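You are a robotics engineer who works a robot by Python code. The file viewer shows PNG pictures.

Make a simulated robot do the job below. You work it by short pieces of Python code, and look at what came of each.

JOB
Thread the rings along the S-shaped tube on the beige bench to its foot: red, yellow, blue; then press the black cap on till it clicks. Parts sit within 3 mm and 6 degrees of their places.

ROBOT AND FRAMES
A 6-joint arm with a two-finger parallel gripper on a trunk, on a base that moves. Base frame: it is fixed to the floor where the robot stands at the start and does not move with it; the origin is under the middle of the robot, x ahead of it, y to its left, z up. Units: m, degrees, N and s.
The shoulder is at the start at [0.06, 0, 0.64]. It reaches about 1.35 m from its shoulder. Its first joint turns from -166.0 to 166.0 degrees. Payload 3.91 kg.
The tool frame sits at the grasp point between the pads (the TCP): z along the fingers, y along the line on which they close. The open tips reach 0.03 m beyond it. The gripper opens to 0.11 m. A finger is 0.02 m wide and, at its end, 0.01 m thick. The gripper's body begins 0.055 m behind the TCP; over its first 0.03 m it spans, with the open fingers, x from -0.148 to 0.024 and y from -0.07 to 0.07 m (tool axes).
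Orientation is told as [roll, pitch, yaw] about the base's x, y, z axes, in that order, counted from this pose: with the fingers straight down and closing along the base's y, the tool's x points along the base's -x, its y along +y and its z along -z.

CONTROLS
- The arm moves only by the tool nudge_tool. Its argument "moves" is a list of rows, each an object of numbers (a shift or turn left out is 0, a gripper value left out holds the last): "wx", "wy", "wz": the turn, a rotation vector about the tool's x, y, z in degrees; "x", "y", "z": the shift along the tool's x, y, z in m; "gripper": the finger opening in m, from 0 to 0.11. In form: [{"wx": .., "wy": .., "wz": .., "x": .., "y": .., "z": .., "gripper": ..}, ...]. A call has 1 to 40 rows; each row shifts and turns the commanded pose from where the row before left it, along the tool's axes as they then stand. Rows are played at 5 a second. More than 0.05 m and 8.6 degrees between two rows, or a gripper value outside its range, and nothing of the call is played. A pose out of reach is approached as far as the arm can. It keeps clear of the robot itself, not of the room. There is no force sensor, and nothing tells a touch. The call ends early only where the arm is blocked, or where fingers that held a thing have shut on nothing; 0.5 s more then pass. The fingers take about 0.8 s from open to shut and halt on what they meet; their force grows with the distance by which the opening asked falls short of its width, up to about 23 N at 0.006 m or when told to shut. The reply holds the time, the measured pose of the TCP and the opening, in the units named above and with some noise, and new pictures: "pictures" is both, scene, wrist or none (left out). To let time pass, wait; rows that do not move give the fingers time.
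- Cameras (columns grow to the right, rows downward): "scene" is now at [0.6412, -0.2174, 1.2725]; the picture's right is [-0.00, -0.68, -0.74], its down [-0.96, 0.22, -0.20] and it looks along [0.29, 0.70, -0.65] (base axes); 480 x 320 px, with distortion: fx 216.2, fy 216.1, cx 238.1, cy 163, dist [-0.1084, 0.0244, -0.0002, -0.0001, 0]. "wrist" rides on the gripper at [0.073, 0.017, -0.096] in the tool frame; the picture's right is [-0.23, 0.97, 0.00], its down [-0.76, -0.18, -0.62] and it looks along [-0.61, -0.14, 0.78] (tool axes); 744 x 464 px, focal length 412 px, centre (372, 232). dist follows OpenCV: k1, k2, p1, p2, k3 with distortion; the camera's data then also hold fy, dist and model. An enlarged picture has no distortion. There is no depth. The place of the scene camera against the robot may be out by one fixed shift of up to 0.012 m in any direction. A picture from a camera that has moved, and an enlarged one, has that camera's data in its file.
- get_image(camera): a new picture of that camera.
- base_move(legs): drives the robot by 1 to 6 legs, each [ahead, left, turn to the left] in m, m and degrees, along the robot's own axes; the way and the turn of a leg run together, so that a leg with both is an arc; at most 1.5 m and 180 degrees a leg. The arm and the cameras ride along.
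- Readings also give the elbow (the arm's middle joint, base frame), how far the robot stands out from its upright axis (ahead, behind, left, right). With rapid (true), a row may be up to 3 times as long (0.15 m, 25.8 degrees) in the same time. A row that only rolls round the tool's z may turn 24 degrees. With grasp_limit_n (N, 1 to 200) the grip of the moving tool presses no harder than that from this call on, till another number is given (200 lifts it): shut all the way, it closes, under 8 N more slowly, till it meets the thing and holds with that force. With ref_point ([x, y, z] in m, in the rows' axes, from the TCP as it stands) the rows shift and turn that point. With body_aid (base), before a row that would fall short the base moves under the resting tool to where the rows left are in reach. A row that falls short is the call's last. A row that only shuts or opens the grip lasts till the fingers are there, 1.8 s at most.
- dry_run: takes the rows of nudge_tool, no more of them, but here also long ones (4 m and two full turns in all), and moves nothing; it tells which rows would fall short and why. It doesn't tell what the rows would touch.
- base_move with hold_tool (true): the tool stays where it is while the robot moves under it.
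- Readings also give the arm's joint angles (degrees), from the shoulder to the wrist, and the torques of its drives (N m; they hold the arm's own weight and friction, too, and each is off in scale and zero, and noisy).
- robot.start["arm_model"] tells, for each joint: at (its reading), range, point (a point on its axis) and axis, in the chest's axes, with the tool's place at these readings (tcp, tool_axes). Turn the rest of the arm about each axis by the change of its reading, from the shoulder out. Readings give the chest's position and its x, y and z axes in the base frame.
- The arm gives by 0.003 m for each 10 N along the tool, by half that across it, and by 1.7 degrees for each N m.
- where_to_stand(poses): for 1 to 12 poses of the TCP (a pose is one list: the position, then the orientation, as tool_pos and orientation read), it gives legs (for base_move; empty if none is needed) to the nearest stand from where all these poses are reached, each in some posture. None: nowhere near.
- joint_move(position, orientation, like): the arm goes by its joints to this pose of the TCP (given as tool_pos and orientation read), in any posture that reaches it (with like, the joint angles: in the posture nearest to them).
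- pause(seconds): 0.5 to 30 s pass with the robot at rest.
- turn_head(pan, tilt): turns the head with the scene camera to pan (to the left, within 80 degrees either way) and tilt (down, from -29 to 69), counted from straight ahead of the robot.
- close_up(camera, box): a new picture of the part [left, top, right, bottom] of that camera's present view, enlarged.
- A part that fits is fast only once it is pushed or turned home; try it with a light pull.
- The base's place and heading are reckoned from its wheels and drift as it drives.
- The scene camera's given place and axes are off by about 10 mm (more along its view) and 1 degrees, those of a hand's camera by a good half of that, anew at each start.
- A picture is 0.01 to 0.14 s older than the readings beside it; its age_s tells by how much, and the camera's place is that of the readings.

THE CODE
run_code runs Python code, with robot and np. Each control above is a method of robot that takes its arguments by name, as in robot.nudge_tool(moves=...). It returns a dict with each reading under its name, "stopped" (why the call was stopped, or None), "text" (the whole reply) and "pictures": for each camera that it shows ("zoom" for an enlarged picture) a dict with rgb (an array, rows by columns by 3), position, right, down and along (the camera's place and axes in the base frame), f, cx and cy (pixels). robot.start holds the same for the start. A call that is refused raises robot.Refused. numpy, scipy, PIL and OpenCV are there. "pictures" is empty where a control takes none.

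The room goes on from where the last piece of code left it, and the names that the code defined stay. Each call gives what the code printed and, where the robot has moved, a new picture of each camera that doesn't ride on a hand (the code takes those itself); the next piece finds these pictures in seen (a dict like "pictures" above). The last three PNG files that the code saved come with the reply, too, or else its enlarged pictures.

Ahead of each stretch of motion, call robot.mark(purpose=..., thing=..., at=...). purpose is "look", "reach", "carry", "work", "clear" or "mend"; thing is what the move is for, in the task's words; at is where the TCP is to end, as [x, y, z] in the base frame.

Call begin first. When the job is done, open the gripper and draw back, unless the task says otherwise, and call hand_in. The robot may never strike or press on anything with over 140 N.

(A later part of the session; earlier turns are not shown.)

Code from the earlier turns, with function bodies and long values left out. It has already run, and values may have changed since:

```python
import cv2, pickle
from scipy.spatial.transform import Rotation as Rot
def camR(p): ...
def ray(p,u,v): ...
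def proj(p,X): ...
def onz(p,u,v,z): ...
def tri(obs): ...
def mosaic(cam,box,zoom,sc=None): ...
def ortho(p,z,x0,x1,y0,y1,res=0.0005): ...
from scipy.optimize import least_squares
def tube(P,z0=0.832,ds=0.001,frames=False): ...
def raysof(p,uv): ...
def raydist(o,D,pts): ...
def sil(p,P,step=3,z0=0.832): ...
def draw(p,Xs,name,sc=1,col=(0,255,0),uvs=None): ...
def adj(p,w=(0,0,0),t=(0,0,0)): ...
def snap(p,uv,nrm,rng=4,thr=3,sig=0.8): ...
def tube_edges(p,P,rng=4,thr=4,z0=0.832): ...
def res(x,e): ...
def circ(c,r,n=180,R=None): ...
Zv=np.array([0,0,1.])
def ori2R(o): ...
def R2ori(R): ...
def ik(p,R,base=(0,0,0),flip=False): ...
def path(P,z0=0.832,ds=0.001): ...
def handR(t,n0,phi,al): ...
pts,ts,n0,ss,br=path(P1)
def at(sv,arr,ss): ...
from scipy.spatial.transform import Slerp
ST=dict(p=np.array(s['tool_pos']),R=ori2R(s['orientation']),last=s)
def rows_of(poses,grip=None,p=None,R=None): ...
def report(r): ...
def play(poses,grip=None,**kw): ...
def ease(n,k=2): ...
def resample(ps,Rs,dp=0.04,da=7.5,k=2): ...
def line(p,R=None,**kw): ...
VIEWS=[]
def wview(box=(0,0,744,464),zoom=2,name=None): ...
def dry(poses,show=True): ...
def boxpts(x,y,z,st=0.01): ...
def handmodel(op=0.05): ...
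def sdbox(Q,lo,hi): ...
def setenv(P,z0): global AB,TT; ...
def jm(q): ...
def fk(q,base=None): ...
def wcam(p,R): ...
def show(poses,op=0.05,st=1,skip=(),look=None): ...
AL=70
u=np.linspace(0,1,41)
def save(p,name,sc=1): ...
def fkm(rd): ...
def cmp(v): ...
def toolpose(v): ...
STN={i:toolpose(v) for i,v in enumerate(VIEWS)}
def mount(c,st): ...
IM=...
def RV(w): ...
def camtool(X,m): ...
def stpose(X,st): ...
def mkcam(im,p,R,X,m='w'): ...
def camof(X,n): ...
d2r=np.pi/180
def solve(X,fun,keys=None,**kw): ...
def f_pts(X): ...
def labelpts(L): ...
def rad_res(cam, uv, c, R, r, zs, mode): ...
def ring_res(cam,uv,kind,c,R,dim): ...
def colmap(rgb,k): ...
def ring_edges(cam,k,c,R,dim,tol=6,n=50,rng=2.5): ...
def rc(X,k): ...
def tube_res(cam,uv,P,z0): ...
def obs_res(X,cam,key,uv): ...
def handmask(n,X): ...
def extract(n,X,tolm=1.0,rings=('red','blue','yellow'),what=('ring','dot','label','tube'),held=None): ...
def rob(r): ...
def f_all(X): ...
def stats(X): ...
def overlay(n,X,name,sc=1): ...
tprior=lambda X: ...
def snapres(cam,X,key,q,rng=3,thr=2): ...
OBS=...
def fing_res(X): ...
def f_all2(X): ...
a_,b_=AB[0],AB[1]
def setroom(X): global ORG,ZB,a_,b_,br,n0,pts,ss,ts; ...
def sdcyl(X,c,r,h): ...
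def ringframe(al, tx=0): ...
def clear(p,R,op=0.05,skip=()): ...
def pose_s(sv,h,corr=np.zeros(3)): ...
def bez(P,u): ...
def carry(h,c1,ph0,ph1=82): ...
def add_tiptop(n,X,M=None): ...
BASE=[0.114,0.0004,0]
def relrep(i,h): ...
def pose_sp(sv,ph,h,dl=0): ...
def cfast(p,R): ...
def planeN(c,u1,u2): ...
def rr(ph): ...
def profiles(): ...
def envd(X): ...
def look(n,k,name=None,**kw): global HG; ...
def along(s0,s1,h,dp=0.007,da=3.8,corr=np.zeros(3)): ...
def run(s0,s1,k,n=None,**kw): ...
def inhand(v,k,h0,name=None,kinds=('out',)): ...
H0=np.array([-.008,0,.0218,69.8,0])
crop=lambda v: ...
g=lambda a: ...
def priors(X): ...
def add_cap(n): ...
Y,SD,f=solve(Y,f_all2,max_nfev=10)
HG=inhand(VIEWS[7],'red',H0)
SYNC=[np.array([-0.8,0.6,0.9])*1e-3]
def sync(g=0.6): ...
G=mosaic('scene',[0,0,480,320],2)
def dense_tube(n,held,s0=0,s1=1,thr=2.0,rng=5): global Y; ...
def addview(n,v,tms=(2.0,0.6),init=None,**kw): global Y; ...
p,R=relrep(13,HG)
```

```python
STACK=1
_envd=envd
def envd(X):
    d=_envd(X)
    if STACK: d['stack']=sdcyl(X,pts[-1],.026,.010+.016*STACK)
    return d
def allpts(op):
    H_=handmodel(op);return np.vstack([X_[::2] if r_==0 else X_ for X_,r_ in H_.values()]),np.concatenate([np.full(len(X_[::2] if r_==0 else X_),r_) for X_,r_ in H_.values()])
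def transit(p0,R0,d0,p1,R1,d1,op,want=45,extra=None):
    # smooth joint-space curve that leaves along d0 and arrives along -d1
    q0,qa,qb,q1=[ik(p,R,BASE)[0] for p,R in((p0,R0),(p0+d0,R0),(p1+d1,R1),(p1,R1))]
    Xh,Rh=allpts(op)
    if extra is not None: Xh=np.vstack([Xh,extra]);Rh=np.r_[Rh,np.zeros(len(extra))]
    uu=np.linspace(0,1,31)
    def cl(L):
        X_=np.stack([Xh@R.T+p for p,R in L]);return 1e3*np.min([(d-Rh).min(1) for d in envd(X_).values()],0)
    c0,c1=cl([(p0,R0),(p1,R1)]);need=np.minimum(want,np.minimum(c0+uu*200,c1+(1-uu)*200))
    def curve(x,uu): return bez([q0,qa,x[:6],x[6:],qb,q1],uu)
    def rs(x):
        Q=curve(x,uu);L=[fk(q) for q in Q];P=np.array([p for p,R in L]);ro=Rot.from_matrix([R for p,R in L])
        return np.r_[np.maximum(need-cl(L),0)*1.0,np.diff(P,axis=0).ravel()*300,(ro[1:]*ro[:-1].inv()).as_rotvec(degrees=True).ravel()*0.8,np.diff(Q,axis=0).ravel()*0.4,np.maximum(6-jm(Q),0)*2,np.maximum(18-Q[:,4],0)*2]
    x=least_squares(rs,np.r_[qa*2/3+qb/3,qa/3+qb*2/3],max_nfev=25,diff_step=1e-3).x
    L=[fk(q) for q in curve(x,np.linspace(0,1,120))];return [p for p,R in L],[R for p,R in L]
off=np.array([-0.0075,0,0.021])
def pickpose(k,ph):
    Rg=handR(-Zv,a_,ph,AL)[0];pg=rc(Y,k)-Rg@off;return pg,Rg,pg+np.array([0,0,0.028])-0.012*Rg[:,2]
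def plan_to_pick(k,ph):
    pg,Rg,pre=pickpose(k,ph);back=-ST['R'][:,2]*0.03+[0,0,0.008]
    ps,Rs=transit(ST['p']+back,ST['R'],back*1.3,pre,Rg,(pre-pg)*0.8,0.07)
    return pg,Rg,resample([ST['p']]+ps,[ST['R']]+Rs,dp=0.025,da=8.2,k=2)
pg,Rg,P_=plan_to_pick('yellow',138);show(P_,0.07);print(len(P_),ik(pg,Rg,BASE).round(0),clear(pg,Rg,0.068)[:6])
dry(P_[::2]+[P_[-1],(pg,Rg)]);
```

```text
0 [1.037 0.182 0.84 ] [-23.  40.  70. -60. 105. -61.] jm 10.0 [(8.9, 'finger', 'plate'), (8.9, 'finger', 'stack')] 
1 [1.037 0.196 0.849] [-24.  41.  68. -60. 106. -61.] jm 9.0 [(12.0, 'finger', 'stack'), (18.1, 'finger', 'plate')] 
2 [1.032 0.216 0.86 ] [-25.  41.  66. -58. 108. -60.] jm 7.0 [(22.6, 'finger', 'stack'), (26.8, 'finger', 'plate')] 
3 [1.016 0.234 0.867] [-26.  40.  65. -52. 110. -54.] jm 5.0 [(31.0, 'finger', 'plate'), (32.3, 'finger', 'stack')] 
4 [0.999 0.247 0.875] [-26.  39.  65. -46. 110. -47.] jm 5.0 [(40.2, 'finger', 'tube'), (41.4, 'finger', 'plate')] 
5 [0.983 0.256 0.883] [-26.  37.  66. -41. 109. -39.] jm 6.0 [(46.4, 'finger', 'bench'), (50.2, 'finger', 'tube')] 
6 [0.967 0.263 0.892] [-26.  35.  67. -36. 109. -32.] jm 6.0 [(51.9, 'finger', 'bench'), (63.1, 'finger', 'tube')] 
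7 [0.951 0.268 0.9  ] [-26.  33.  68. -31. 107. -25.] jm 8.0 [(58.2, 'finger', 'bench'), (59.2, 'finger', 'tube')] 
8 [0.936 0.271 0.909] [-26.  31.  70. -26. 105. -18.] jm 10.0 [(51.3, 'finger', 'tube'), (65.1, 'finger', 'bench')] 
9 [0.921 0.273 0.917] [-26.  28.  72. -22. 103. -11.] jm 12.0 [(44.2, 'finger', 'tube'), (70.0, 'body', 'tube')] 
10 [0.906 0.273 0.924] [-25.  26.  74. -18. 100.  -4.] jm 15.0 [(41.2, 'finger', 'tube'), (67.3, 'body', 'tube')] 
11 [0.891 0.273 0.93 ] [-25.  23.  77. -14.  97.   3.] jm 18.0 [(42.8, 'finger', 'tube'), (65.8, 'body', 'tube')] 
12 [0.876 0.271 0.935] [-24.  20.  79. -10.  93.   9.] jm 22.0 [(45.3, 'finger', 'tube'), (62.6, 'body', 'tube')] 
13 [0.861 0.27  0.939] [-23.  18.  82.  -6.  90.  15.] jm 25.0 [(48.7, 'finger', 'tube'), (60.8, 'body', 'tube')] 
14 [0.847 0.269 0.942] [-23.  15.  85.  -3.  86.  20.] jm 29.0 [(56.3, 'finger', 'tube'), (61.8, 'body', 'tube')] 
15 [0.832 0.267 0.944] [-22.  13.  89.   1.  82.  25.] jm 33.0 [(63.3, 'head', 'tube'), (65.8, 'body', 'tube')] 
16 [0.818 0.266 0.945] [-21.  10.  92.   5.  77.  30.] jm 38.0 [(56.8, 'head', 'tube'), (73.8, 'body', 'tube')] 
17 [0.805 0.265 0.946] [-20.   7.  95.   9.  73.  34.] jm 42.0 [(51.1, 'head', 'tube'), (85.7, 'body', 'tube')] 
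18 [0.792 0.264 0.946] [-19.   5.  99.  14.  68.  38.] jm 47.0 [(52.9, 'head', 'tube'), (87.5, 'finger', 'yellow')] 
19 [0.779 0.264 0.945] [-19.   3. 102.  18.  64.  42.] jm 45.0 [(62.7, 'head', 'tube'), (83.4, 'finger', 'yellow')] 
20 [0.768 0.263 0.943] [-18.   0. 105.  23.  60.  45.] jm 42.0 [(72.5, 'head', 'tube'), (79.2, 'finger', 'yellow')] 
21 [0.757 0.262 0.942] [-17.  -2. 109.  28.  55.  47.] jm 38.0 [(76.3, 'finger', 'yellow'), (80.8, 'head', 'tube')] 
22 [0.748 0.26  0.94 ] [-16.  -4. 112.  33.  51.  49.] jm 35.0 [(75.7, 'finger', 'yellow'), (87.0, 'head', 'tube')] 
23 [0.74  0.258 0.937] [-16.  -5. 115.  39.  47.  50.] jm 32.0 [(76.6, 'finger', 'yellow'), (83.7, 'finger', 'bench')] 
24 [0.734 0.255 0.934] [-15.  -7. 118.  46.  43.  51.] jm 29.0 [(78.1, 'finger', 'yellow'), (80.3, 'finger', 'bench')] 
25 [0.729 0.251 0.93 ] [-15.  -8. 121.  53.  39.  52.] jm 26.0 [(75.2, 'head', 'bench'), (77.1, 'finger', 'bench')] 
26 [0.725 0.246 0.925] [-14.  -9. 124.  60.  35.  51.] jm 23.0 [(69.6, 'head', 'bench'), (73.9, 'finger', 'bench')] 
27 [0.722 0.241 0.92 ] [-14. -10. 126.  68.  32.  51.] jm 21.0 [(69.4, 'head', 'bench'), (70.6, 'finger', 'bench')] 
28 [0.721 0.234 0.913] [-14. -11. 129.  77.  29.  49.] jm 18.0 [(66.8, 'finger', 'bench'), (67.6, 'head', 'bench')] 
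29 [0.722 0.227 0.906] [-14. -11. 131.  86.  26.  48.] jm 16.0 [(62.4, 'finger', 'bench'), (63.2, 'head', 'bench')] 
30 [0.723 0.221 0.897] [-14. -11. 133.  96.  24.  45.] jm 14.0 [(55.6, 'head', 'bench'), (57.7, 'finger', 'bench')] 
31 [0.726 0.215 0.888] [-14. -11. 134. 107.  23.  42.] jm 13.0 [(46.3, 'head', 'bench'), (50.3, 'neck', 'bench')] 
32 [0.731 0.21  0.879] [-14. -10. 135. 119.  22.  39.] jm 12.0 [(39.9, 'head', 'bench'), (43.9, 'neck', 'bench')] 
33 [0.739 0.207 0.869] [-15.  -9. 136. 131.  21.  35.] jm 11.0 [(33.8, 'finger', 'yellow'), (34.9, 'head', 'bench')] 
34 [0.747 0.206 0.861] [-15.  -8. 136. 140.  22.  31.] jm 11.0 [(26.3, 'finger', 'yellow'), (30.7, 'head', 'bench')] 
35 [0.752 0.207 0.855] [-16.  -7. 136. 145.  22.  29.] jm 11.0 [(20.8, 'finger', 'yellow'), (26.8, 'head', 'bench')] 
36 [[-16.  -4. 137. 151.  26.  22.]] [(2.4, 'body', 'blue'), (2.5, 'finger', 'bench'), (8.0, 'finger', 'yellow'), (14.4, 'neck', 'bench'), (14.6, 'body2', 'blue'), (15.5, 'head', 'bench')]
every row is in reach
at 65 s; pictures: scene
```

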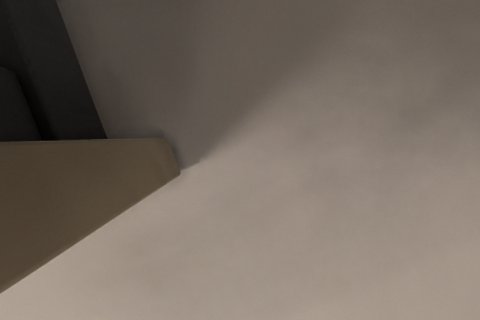

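```python
for k,onb in(('yellow',['blue']),('blue',[])):
    ONB=onb
    for ph in list(range(140,150,3))+list(range(170,275,10)):
        pg,Rg,pre=pickpose(k,ph);print(k,ph,ik(pg,Rg,BASE)[0].round(0),clear(pg,Rg,0.068,skip=[('finger','bench')])[:3])
ONB=['blue','yellow']
```

```text
yellow 140 [-17.  -4. 137. 157.  25.  18.] [(2.4, 'body', 'blue'), (17.2, 'finger', 'blue'), (17.7, 'body2', 'blue')]
yellow 143 [-18.  -4. 137. 167.  24.  10.] [(2.4, 'body', 'blue'), (18.4, 'body', 'bench'), (19.2, 'finger', 'blue')]
yellow 146 [-20.  -4. 138. 177.  23.   2.] [(2.4, 'body', 'blue'), (18.4, 'body', 'bench'), (21.6, 'finger', 'blue')]
yellow 149 [ -21.   -4.  138. -172.   23.   -6.] [(4.8, 'body', 'blue'), (18.4, 'body', 'bench'), (22.0, 'body2', 'bench')]
yellow 170 [ -31.   -2.  135. -119.   36.  -43.] [(18.4, 'body', 'bench'), (33.3, 'body2', 'bench'), (38.9, 'finger', 'blue')]
yellow 180 [ -34.    0.  133. -105.   45.  -49.] [(18.7, 'body', 'bench'), (40.1, 'head', 'bench'), (40.7, 'body2', 'bench')]
yellow 190 [-37.   3. 130. -95.  54. -51.] [(18.4, 'body', 'bench'), (21.7, 'head', 'bench'), (33.3, 'body2', 'bench')]
yellow 200 [-38.   6. 126. -87.  63. -52.] [(10.3, 'head', 'bench'), (18.4, 'body', 'bench'), (25.7, 'body2', 'bench')]
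yellow 210 [-39.   9. 122. -79.  71. -52.] [(1.2, 'head', 'bench'), (18.4, 'body', 'bench'), (22.0, 'body2', 'bench')]
yellow 220 [-39.  12. 118. -73.  79. -51.] [(-3.8, 'head', 'bench'), (18.1, 'neck', 'bench'), (18.4, 'body', 'bench')]
yellow 230 [-39.  15. 114. -67.  86. -50.] [(-4.5, 'head', 'bench'), (0.4, 'neck', 'bench'), (18.4, 'body', 'bench')]
yellow 240 [-38.  18. 110. -61.  93. -48.] [(-3.5, 'neck', 'bench'), (-1.1, 'head', 'bench'), (18.4, 'body', 'bench')]
yellow 250 [-37.  20. 106. -56. 100. -45.] [(7.2, 'neck', 'bench'), (9.6, 'head', 'bench'), (18.4, 'body', 'bench')]
yellow 260 [-35.  23. 102. -50. 106. -42.] [(14.3, 'neck', 'bench'), (16.3, 'head', 'bench'), (18.4, 'body', 'bench')]
yellow 270 [-33.  25.  98. -45. 112. -38.] [(1.2, 'head', 'bench'), (16.7, 'neck', 'bench'), (18.4, 'body', 'bench')]
blue 140 [ -2.  -9. 142. 129.  31.  37.] [(18.4, 'body', 'bench'), (22.0, 'body2', 'bench'), (23.9, 'neck', 'bench')]
blue 143 [ -3. -10. 142. 136.  29.  33.] [(18.4, 'body', 'bench'), (22.0, 'body2', 'bench'), (29.1, 'neck', 'bench')]
blue 146 [ -5. -10. 143. 144.  26.  27.] [(18.4, 'body', 'bench'), (22.0, 'body2', 'bench'), (33.8, 'neck', 'bench')]
blue 149 [ -7. -10. 143. 153.  25.  20.] [(18.4, 'body', 'bench'), (22.2, 'body2', 'bench'), (37.7, 'neck', 'bench')]
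blue 170 [ -18.  -10.  142. -135.   29.  -33.] [(18.4, 'body', 'bench'), (37.3, 'body2', 'bench'), (55.8, 'neck', 'bench')]
blue 180 [ -23.   -8.  141. -116.   38.  -44.] [(20.6, 'body', 'bench'), (45.3, 'body2', 'bench'), (46.0, 'head', 'bench')]
blue 190 [ -27.   -5.  138. -103.   47.  -49.] [(18.4, 'body', 'bench'), (26.4, 'head', 'bench'), (37.3, 'body2', 'bench')]
blue 200 [-29.  -2. 136. -93.  57. -51.] [(2.8, 'head', 'bench'), (18.4, 'body', 'bench'), (28.6, 'body2', 'bench')]
blue 210 [-31.   1. 132. -85.  65. -51.] [(-24.1, 'head', 'bench'), (18.4, 'body', 'bench'), (22.5, 'body2', 'bench')]
blue 220 [-32.   4. 128. -78.  73. -50.] [(-50.7, 'head', 'bench'), (18.4, 'body', 'bench'), (22.0, 'body2', 'bench')]
blue 230 [-32.   7. 125. -72.  80. -49.] [(-50.7, 'head', 'bench'), (4.4, 'neck', 'bench'), (18.4, 'body', 'bench')]
blue 240 [-31.  10. 121. -66.  87. -47.] [(-50.7, 'head', 'bench'), (-17.2, 'neck', 'bench'), (18.4, 'body', 'bench')]
blue 250 [-30.  13. 117. -60.  94. -45.] [(-50.7, 'head', 'bench'), (-42.2, 'neck', 'bench'), (18.4, 'body', 'bench')]
blue 260 [-29.  16. 113. -54. 100. -43.] [(-50.7, 'head', 'bench'), (-45.2, 'neck', 'bench'), (-4.2, 'head', 'plate')]
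blue 270 [-27.  18. 109. -49. 106. -39.] [(-50.7, 'head', 'bench'), (-45.2, 'neck', 'bench'), (-35.5, 'head', 'plate')]
at 65 s; pictures: none, as the robot has not moved
```

```python
def leave_and_reach(k,pg,P_):
    robot.mark(purpose='clear',thing=HELD+' ring',at=ST['p'].tolist())
    play([(ST['p'],ST['R'])],0.07)
    robot.mark(purpose='reach',thing=k,at=pg.tolist())
    r=play(P_);assert not r['stopped']
HELD='red';sync(0.5)
pg,Rg,pre=pickpose('yellow',260)
back=-ST['R'][:,2]*0.03+[0,0,0.006];p0=ST['p']
C=bez([p0+back,p0+back*2.1,p0+back*2.1-a_*0.06,pre+b_*0.05+a_*0.06+[0,0,.02],pre+(pre-pg)*0.5,pre],u)
Rs=list(Slerp([0,1],Rot.from_matrix([ST['R'],Rg]))(u).as_matrix())
P_=resample([p0]+list(C),[ST['R']]+Rs,dp=0.028,k=3);show(P_,0.07)
ok=dry(P_+[(pg,Rg)])['text'].startswith('every') and min(clear(p,R,0.07)[0][0] for p,R in P_[2:])>12
print(ok)
if ok:
    leave_and_reach('yellow ring',pg,P_)
    v=wview(zoom=3);i=addview('V14',v,tms=(3,1.5,0.6),rings=tuple(ONB));overlay('V14',Y,'o1.png');p,R=stpose(Y,i);print('true-cmd',(p-ST['p'])*1e3)
```

```text
0 [1.037 0.181 0.838] [-23.  41.  70. -60. 105. -60.] jm 10.0 [(7.4, 'finger', 'plate'), (8.7, 'finger', 'stack')] 
1 [1.037 0.192 0.845] [-24.  41.  69. -60. 106. -61.] jm 9.0 [(10.4, 'finger', 'stack'), (14.2, 'finger', 'plate')] 
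2 [1.037 0.209 0.855] [-25.  41.  67. -60. 108. -62.] jm 7.0 [(19.9, 'finger', 'stack'), (24.3, 'finger', 'plate')] 
3 [1.02  0.227 0.863] [-26.  40.  68. -60. 109. -61.] jm 6.0 [(26.9, 'finger', 'stack'), (32.4, 'finger', 'plate')] 
4 [0.996 0.237 0.867] [-27.  38.  71. -59. 109. -60.] jm 6.0 [(34.3, 'finger', 'stack'), (36.0, 'finger', 'plate')] 
5 [0.97  0.245 0.869] [-28.  36.  74. -58. 110. -58.] jm 5.0 [(38.1, 'finger', 'plate'), (44.4, 'finger', 'stack')] 
6 [0.945 0.251 0.87 ] [-30.  34.  78. -57. 110. -56.] jm 5.0 [(39.3, 'finger', 'plate'), (49.1, 'finger', 'bench')] 
7 [0.918 0.256 0.871] [-31.  32.  81. -56. 110. -54.] jm 5.0 [(40.0, 'finger', 'plate'), (49.9, 'finger', 'bench')] 
8 [0.892 0.259 0.871] [-32.  30.  84. -55. 110. -53.] jm 5.0 [(42.4, 'finger', 'plate'), (50.1, 'finger', 'bench')] 
9 [0.865 0.261 0.871] [-33.  28.  88. -54. 110. -51.] jm 5.0 [(39.1, 'finger', 'yellow'), (41.0, 'finger', 'plate')] 
10 [0.839 0.261 0.87 ] [-34.  26.  91. -53. 110. -49.] jm 5.0 [(33.0, 'finger', 'yellow'), (39.3, 'finger', 'plate')] 
11 [0.812 0.259 0.868] [-35.  24.  94. -52. 110. -47.] jm 5.0 [(31.0, 'finger', 'yellow'), (41.4, 'finger', 'plate')] 
12 [0.793 0.256 0.864] [-36.  23.  97. -51. 110. -46.] jm 5.0 [(27.9, 'finger', 'yellow'), (42.3, 'head', 'bench')] 
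13 [0.781 0.252 0.86 ] [-36.  22.  99. -51. 109. -45.] jm 6.0 [(24.3, 'finger', 'yellow'), (34.4, 'head', 'bench')] 
14 [0.778 0.249 0.855] [-36.  22.  99. -51. 109. -45.] jm 6.0 [(20.8, 'finger', 'yellow'), (29.7, 'head', 'bench')] 
every row is in reach
True
t 66.0 stopped None pos [1.039  0.1747 0.8327] ori [-0.1, 69.4, 86.6] grip 0.0699
   err mm [ 2.5 -0.1 -2.2] deg [-0.12 -0.02 -0.21] q [-22.7, 40.0, 0.0, 70.9, -60.4, 104.8, -59.9] tau [-1.4, -60.86, 2.13, -17.87, -1.22, 0.36, 0.29]
t 69.6 stopped None pos [0.7807 0.2495 0.8549] ori [-0.2, 69.8, 86.6] grip 0.0699
   err mm [ 2.7  0.4 -0.2] deg [ 0.2  -0.08 -0.18] q [-35.7, 21.8, 0.0, 99.5, -50.7, 108.6, -44.6] tau [-1.17, -42.68, 1.68, -16.51, -0.93, 0.63, 0.31]
V14 pose corr mm [-1.8 -0.2 -0.3] deg [-0.07  0.05  0.2 ] sd [0.  0.  0.1] {('ring', 'blue', 'out'): 47, ('ring', 'blue', 'in'): 39, ('ring', 'yellow', 'out'): 43, ('ring', 'yellow', 'in'): 42, ('dot', 0): 25, ('dot', 1): 25, ('dot', 2): 25, ('label', 0): 24, ('label', 1): 8, ('label', 2): 24, ('label', 3): 8}
true-cmd [ 1.7787  0.8737 -0.4811]
at 70 s; pictures: scene, o1.png
```

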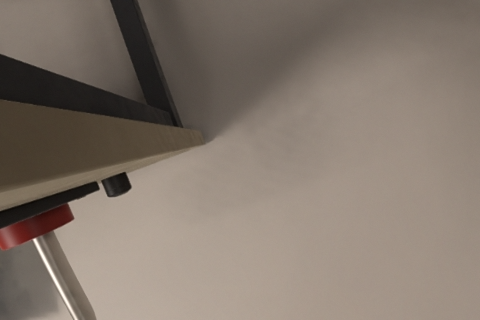

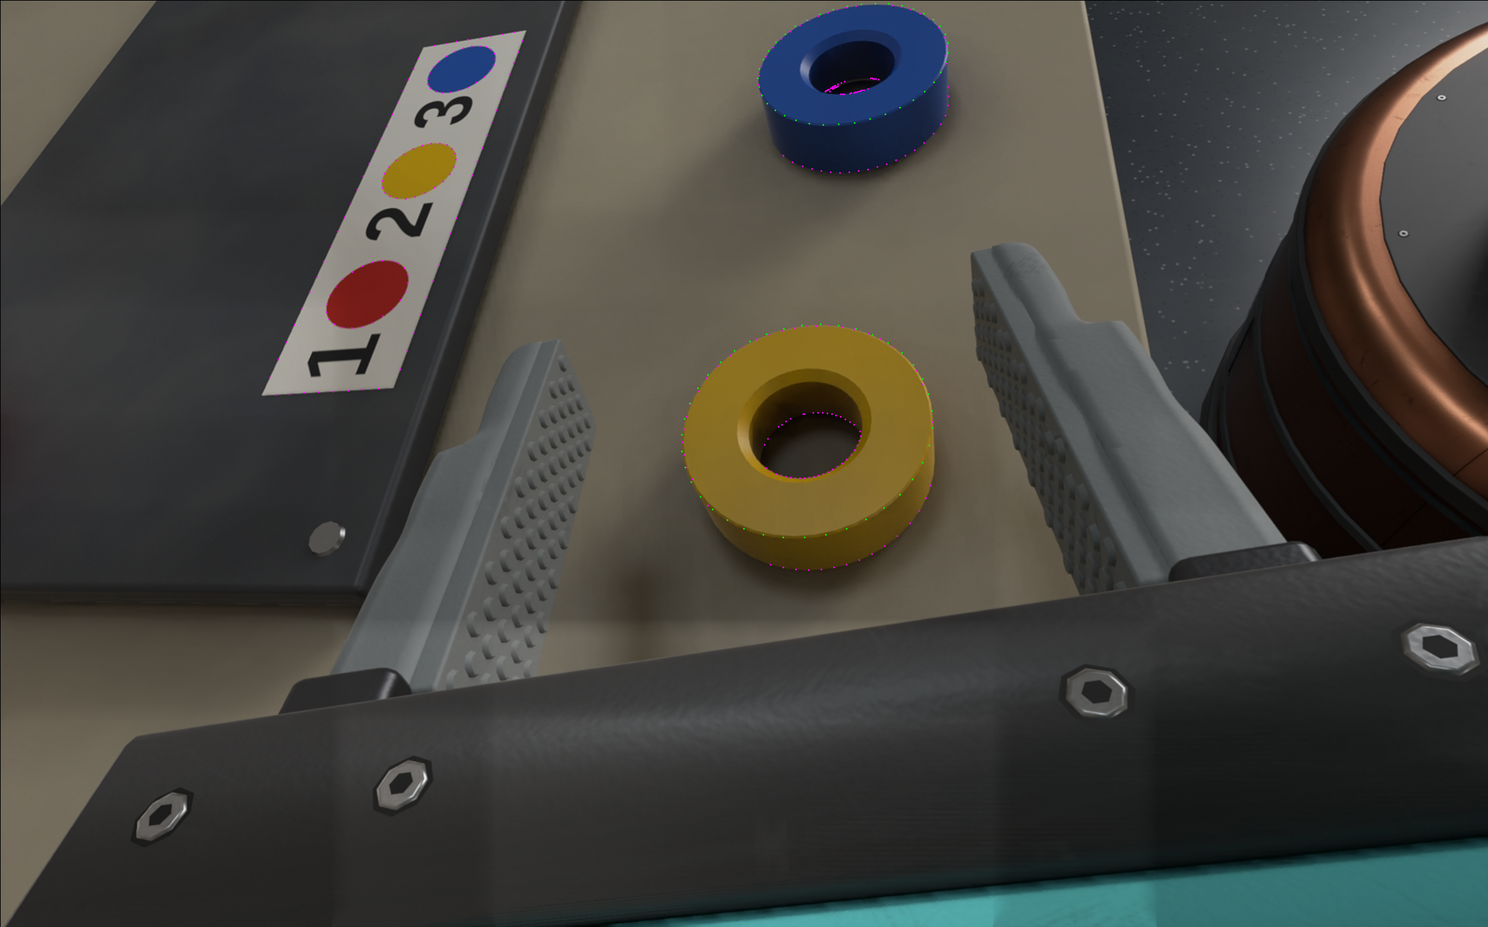

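```python
sync(0.8)
robot.mark(purpose='reach',thing='yellow ring',at=pg.tolist())
P_=line(pg,Rg,dp=0.009)
r=play(P_+[P_[-1]]*2,[None]*(len(P_)+1)+[0.0])
HELD='yellow';ONB=['blue']
v=wview(zoom=3);HG=inhand(v,'yellow',H0,kinds=('out','in'));i=addview('V15',v,tms=(3,1.5,0.6),rings=('blue',),held='yellow');overlay('V15',Y,'o1.png');p,R=stpose(Y,i);print('true-cmd',(p-ST['p'])*1e3,Rot.from_matrix(R@ST['R'].T).as_rotvec(degrees=True))
def ringpts(h): F=ringframe(*h[3:]);return np.vstack([circ(h[:3]+F[:,2]*z,.026,12,F) for z in(-.008,.008)])
def plan_to_tip(h):
    p1,R1=pose_s(-0.015,h);up=np.array([0,0,0.025])
    ps,Rs=transit(ST['p']+up,ST['R'],up*2.5,p1+up*0.5,R1,up*1.4,0.051,extra=ringpts(h))
    return resample([ST['p']]+ps+[p1],[ST['R']]+Rs+[R1],dp=0.022,da=7.5,k=3)
P_=plan_to_tip(HG);show(P_,0.051,2);print(len(P_),[round(1e3*min(d.min() for d in envd(ringpts(HG)@R.T+p).values())) for p,R in P_]);dry(P_[::2]+[P_[-1]]);
```

```text
t 72.1 stopped None pos [0.7771 0.2368 0.8237] ori [0.2, 69.8, 87.2] grip 0.0506
   err mm [-0.3 -1.   0.7] deg [0.2  0.06 0.04] q [-35.0, 22.4, 0.0, 102.2, -50.4, 106.1, -42.4] tau [-1.22, -43.77, 1.41, -16.25, -0.99, 0.78, 0.27]
in hand yellow [-8.1  0.1 21. ] alpha 70.0 side 0.1 res 0.19 {'out': 110, 'in': 102} 26
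V15 pose corr mm [-1.8 -0.4 -0.4] deg [-0.06  0.01  0.17] sd [0.1 0.1 0.1] {('ring', 'blue', 'out'): 48, ('ring', 'blue', 'in'): 38, ('dot', 0): 25, ('dot', 1): 25, ('dot', 2): 12, ('label', 0): 21, ('label', 1): 8, ('label', 2): 22}
true-cmd [-0.7953 -0.1813  0.8561] [0.0981 0.0627 0.1883]
0 [0.777 0.238 0.828] [-35.  23. 102. -50. 107. -43.] jm 8.0 [(7.9, 'finger', 'bench'), (15.6, 'neck', 'bench')] 
2 [0.778 0.238 0.856] [-35.  21. 100. -51. 108. -44.] jm 7.0 [(19.6, 'head', 'bench'), (25.1, 'neck', 'bench')] 
4 [0.782 0.229 0.894] [-34.  19.  97. -48. 109. -36.] jm 6.0 [(53.3, 'head', 'bench'), (57.3, 'neck', 'bench')] 
6 [0.786 0.212 0.921] [-31.  17.  94. -42. 108. -26.] jm 7.0 [(70.1, 'finger', 'tube'), (74.2, 'body', 'tube')] 
8 [0.789 0.19  0.944] [-27.  16.  92. -36. 108. -17.] jm 7.0 [(45.6, 'head', 'tube'), (52.4, 'finger', 'tube')] 
10 [0.791 0.165 0.966] [-23.  14.  89. -28. 108.  -9.] jm 7.0 [(50.6, 'head', 'tube'), (52.3, 'finger', 'tube')] 
12 [0.793 0.14  0.987] [-18.  13.  87. -19. 108.  -1.] jm 7.0 [(66.8, 'finger', 'tube'), (70.9, 'head', 'tube')] 
14 [0.795 0.114 1.007] [-13.  12.  85.  -9. 109.   6.] jm 6.0 [(82.5, 'finger', 'tube'), (98.5, 'body', 'tube')] 
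16 [0.797 0.089 1.027] [ -8.  11.  83.   1. 109.  12.] jm 6.0 [(72.4, 'head', 'tube'), (80.6, 'body', 'tube')] 
18 [0.8   0.064 1.047] [ -2.  11.  82.  11. 109.  19.] jm 6.0 [(63.1, 'head', 'tube'), (69.8, 'body', 'tube')] 
20 [0.805 0.039 1.065] [  3.  10.  82.  22. 109.  26.] jm 6.0 [(69.6, 'finger', 'tube'), (73.0, 'head', 'tube')] 
22 [0.811 0.013 1.081] [  8.  10.  82.  33. 109.  34.] jm 6.0 [(68.6, 'finger', 'tube'), (83.4, 'body', 'tube')] 
24 [ 0.818 -0.011  1.09 ] [ 13.  11.  83.  43. 109.  42.] jm 6.0 [(65.9, 'finger', 'tube'), (89.8, 'body', 'tube')] 
26 [ 0.827 -0.034  1.092] [ 17.  11.  85.  52. 108.  51.] jm 7.0 [(59.3, 'finger', 'tube'), (93.0, 'body', 'tube')] 
28 [ 0.837 -0.052  1.083] [ 19.  12.  87.  60. 106.  61.] jm 9.0 [(48.6, 'finger', 'tube'), (90.4, 'body', 'tube')] 
30 [ 0.846 -0.062  1.059] [ 21.  13.  90.  65. 104.  70.] jm 11.0 [(29.4, 'finger', 'tube'), (79.7, 'body', 'tube')] 
32 [ 0.846 -0.062  1.042] [ 21.  13.  92.  65. 104.  68.] jm 11.0 [(20.3, 'finger', 'tube'), (73.1, 'body', 'tube')] 
33 [5, 16, 32, 50, 64, 75, 82, 73, 64, 59, 55, 55, 59, 64, 70, 75, 80, 86, 86, 77, 71, 65, 61, 58, 56, 54, 52, 48, 44, 36, 27, 21, 19]
every row is in reach
at 72 s; pictures: scene, o1.png
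```

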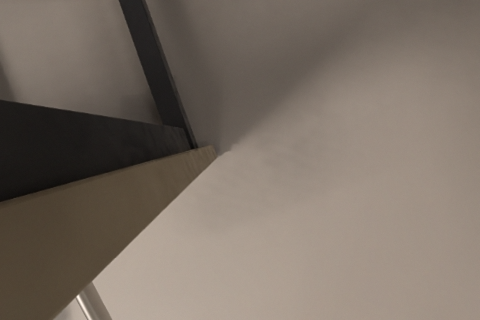

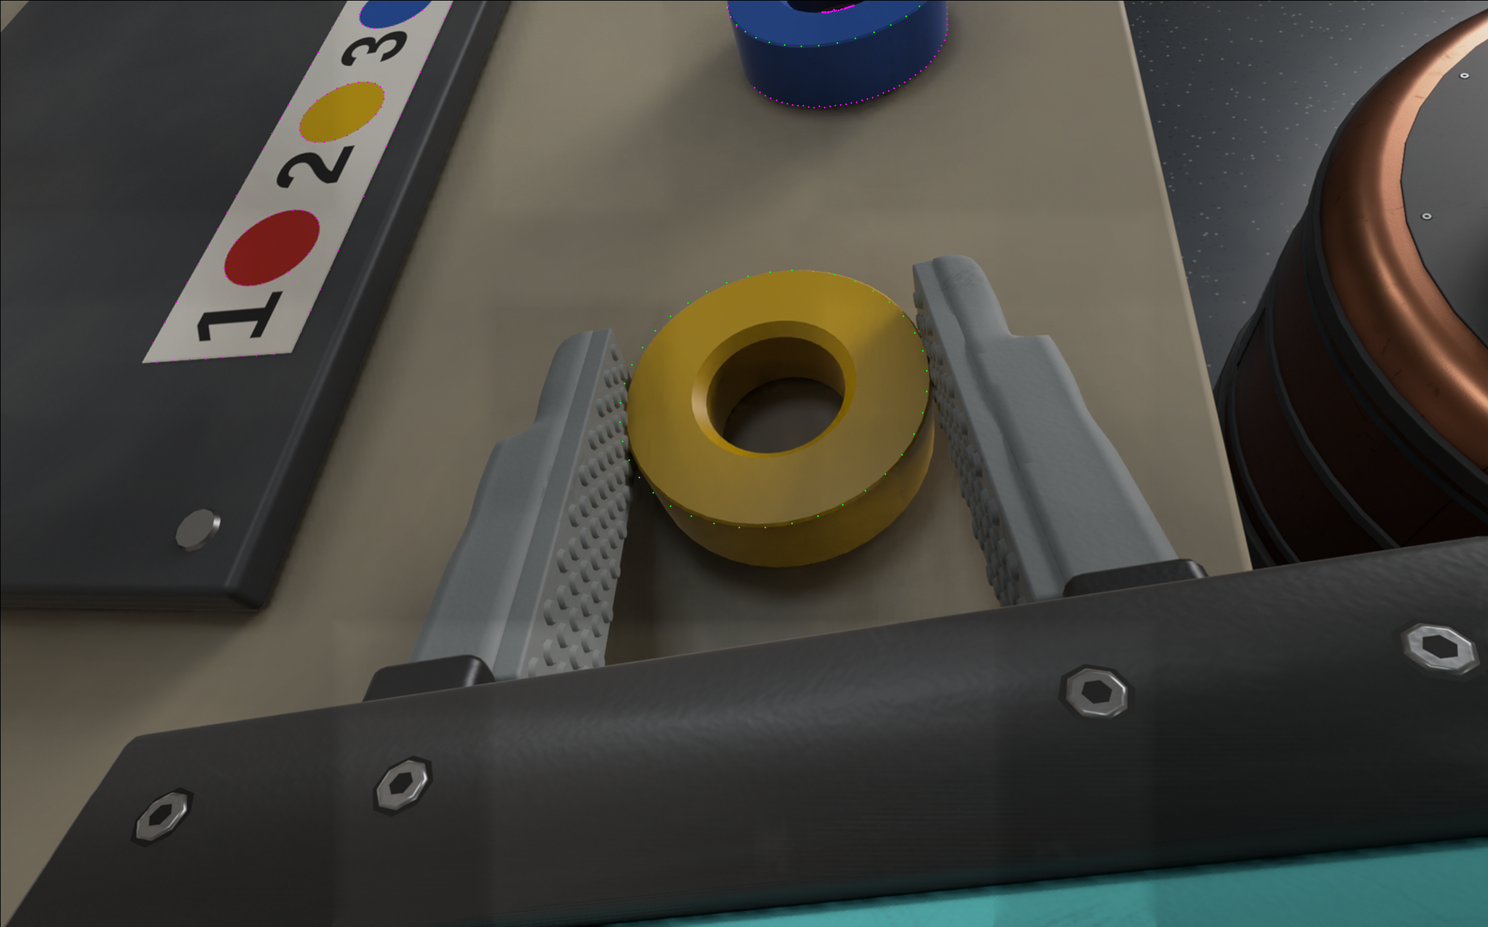

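```python
sync(0.5);print(np.sum(SYNC,0)*1e3)
robot.mark(purpose='carry',thing='yellow ring',at=P_[-1][0].tolist())
r=play(P_);p,R=look('V16','yellow')
```

```text
[0.9449 0.4287 1.5203]
t 80.0 stopped None pos [ 0.8465 -0.0613  1.0412] ori [0.8, 70.0, -89.3] grip 0.0506
   err mm [ 0.4  0.3 -1.3] deg [-0.03 -0.27 -0.2 ] q [20.7, 12.5, 0.0, 92.2, 64.9, 103.4, 68.0] tau [-1.63, -36.36, 1.27, -19.21, 1.01, 0.09, 0.38]
in hand yellow [-8.4  0.1 21.4] alpha 69.6 side 0.1 res 0.21 {'out': 104} 26
V16 pose corr mm [-1.4 -0.1 -0.8] deg [0.03 0.02 0.1 ] sd [0.1 0.1 0.1] {('dot', 2): 9, ('label', 2): 7, ('label', 3): 4, ('tube',): 118}
true-cmd mm [-0.5  1.1 -1.5] deg [ 0.13 -0.28 -0.14] | s -0.013 ring off axis (a,b,z) mm [-0.7  1.2  0. ] tilt 0.7
at 80 s; pictures: scene, o1.png
```

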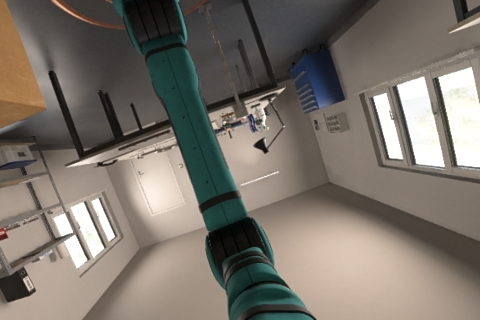

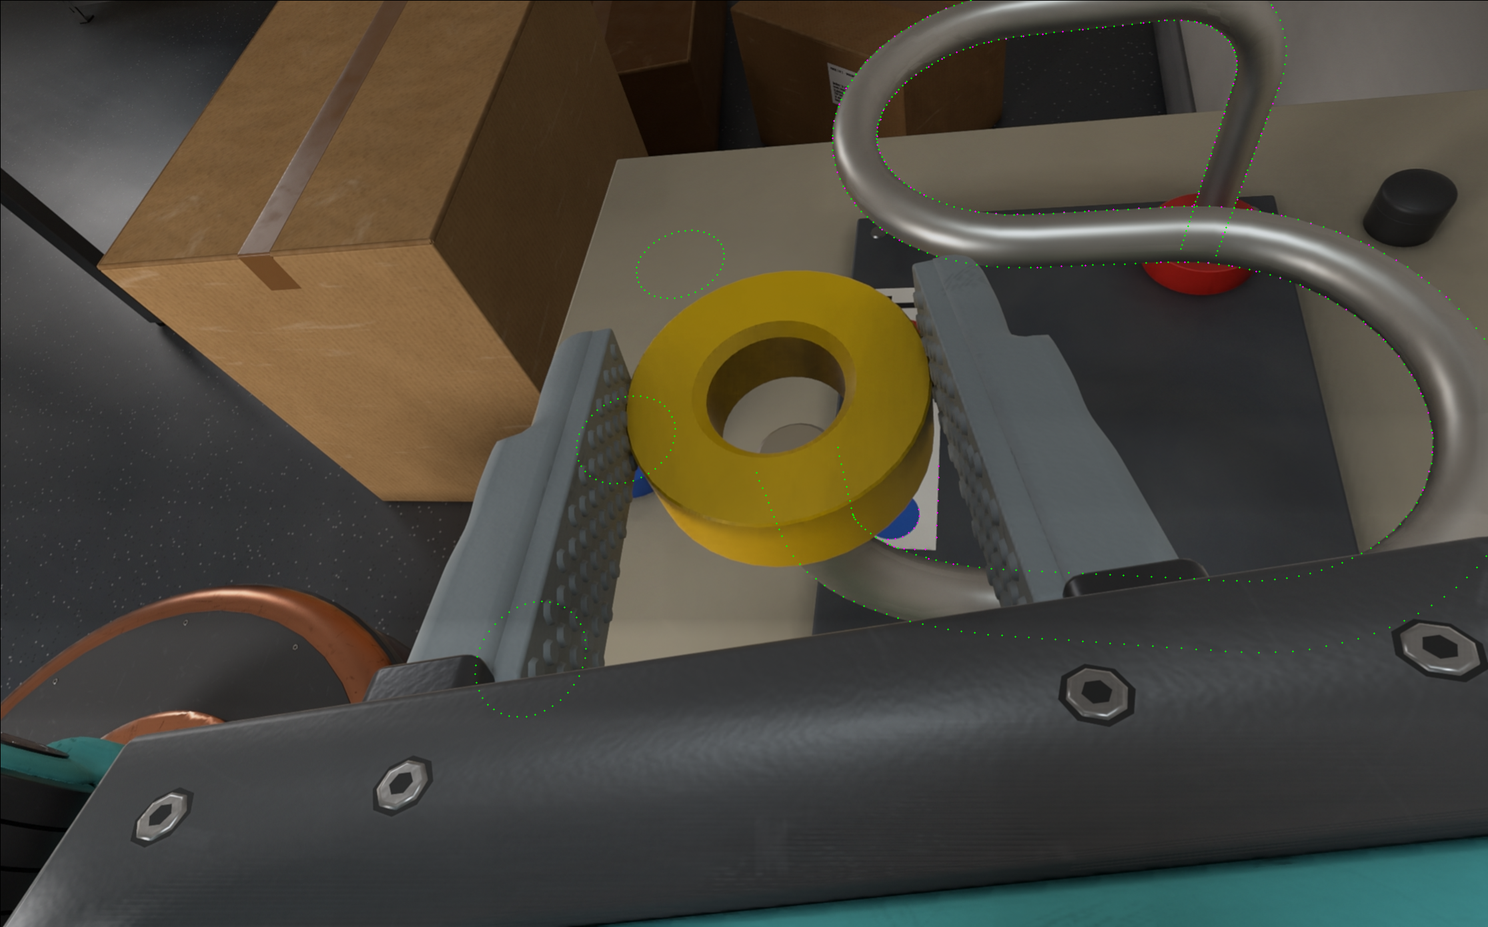

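```python
def offaxis(p,R,h):
    c=p+R@h[:3];j=np.linalg.norm(pts-c,axis=1).argmin();d=c-pts[j];return np.linalg.norm(d-ts[j]*(d@ts[j]))
def thread(k,segs):
    for s0,s1,kw in segs:
        h0=HG.copy();p,R=run(s0,s1,k,'V%d'%len(VIEWS),**kw)
        assert np.linalg.norm(HG[:3]-h0[:3])<0.0012 and abs(HG[3]-h0[3])<2 and offaxis(p,R,HG)<0.0027,'check'
        sync(0.6)
sync(0.8)
thread('yellow',[(-0.015,0.115,dict(da=3.8)),(0.115,0.27,dict(da=4.3)),(0.27,0.405,dict(da=4.0))])
```

```text
rows 35
every row is in reach
t 87.4 stopped None pos [ 0.8907 -0.0725  0.9545] ori [62.4, -7.1, -27.0] grip 0.0506
   err mm [-1.5 -0.6  0.6] deg [ 0.16  0.12 -0.38] q [20.1, 9.0, 0.0, 103.4, 67.5, 71.0, -24.4] tau [-1.18, -32.0, 0.9, -19.19, 0.98, -0.02, 0.17]
in hand yellow [-8.5  0.  21.5] alpha 69.5 side -0.1 res 0.23 {'out': 98} 26
V17 pose corr mm [-1.3  0.2  0.3] deg [-0.    0.04  0.1 ] sd [0.1 0.1 0.1] {('tube',): 40}
true-cmd mm [-2.4  0.4  1.4] deg [ 0.14  0.12 -0.22] | s 0.113 ring off axis (a,b,z) mm [ 0.  -0.1  1.3] tilt 5.0
rows 38
every row is in reach
t 95.9 stopped None pos [1.0103 0.0015 0.9634] ori [2.0, -15.4, 111.4] grip 0.0506
   err mm [ 2.4 -1.5 -0.3] deg [-0.16  0.16 -0.03] q [3.0, 26.9, 0.0, 66.0, 13.2, 95.0, -114.4] tau [-0.06, -51.11, 1.87, -19.14, 0.29, -0.06, 0.17]
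in hand yellow [-8.4  0.1 21.4] alpha 69.3 side -0.0 res 0.3 {'out': 92} 24
V18 pose corr mm [-1.8  0.8  0.3] deg [-0.11 -0.05  0.02] sd [0.  0.1 0.1] {('ring', 'blue', 'out'): 50, ('ring', 'blue', 'in'): 87, ('dot', 1): 11, ('dot', 2): 25, ('label', 0): 11, ('label', 2): 10, ('label', 3): 8, ('tube',): 30}
true-cmd mm [ 0.9 -0.2  0.2] deg [-0.28  0.12 -0.07] | s 0.269 ring off axis (a,b,z) mm [0.5 0.4 0.2] tilt 5.5
rows 32
every row is in reach
t 102.9 stopped None pos [0.9004 0.0701 0.9639] ori [6.0, -15.6, 129.2] grip 0.0506
   err mm [ 0.3 -0.3  0.5] deg [ 0.03 -0.09 -0.02] q [-3.0, 17.9, 0.0, 79.6, 8.9, 96.2, -127.1] tau [-1.11, -41.24, 1.13, -18.93, 0.15, 0.23, 0.16]
in hand yellow [-8.6  0.1 21.6] alpha 69.4 side 0.0 res 0.36 {'out': 113} 22
V19 pose corr mm [-1.2 -0.1  0. ] deg [-0.14 -0.11  0.09] sd [0.1 0.1 0.1] {('ring', 'blue', 'out'): 37, ('ring', 'blue', 'in'): 53, ('dot', 0): 4, ('label', 0): 15, ('label', 2): 10, ('tube',): 15}
true-cmd mm [0.1 0.  0.3] deg [-0.1  -0.21  0.05] | s 0.405 ring off axis (a,b,z) mm [0.1 0.1 0.1] tilt 5.2
at 103 s; pictures: scene, o1.png
```

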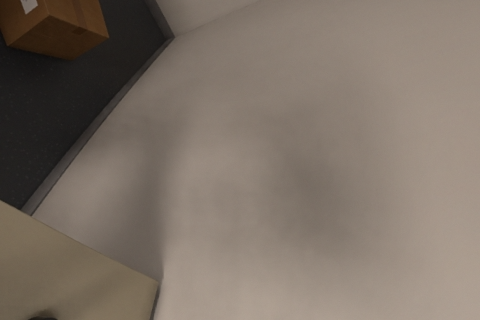

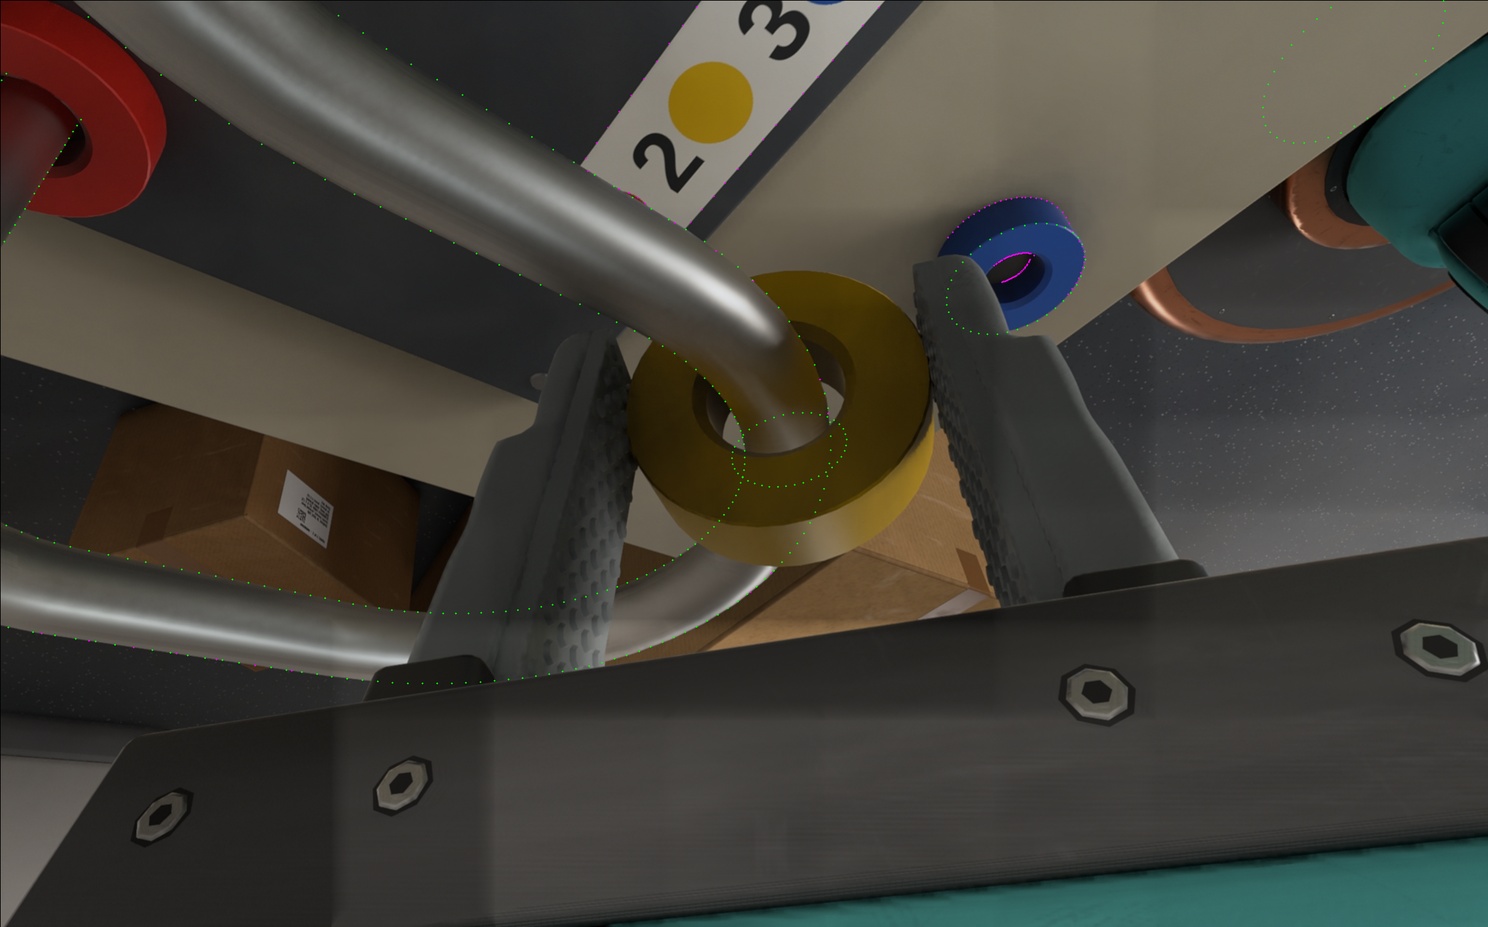

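```python
thread('yellow',[(0.405,0.565,dict(da=4.5,dp=0.008))])
n='V%d'%len(VIEWS);run(0.565,0.722,'yellow',n,da=3.9,dp=0.009);dense_tube(n,HG,0.6,0.72);p,R=relrep(len(VIEWS)-1,HG)
print('ring bottom above red mm',((p+R@HG[:3])[2]-0.024-Y['label'][2])*1e3)
```

```text
rows 39
every row is in reach
t 111.7 stopped None pos [0.9483 0.1903 0.9545] ori [-53.8, -12.6, 3.4] grip 0.0506
   err mm [ 2.4 -0.9 -1.3] deg [ 0.19 -0.13 -0.06] q [-25.7, 22.8, 0.0, 81.6, -52.9, 92.0, 35.0] tau [0.09, -47.34, 1.68, -19.89, -1.43, 0.09, 0.32]
in hand yellow [-8.5  0.  21.8] alpha 69.5 side -0.0 res 0.31 {'out': 83} 26
V20 pose corr mm [-2.2  0.6  0.4] deg [-0.07  0.1   0.04] sd [0.2 0.1 0.1] {('tube',): 96}
true-cmd mm [0.5 0.  0.1] deg [ 0.07 -0.05 -0.03] | s 0.566 ring off axis (a,b,z) mm [ 0.  -0.1 -0. ] tilt 0.1
rows 39
every row is in reach
t 120.0 stopped None pos [1.0385 0.1723 0.8646] ori [0.1, 69.7, 87.5] grip 0.0506
   err mm [ 2.3 -1.7 -1.2] deg [-0.2   0.04  0.15] q [-22.8, 38.8, 0.0, 69.7, -61.6, 105.7, -62.5] tau [-1.21, -60.41, 1.34, -18.76, -1.2, 0.24, 0.36]
in hand yellow [-8.2  0.1 21.3] alpha 69.2 side 0.2 res 0.26 {'out': 120} 26
V21 pose corr mm [-2.8  0.6  0.8] deg [-0.03  0.08 -0.03] sd [0.  0.1 0.2] {('dot', 0): 11, ('dot', 1): 5, ('dot', 2): 13, ('label', 2): 23, ('tube',): 13}
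true-cmd mm [-0.4 -0.4 -0.5] deg [-0.28  0.14 -0.01] | s 0.722 ring off axis (a,b,z) mm [-0.4 -0.2 -0. ] tilt 0.7
tube pts 41 res 0.38 sd [0.02 0.13 0.18]
true-cmd mm [-0.4 -0.4 -0.6] deg [-0.29  0.16 -0.01] | s 0.722 ring off axis (a,b,z) mm [-0.4 -0.2 -0. ] tilt 0.7
ring bottom above red mm 15.179520783419221
at 120 s; pictures: scene, o1.png
```

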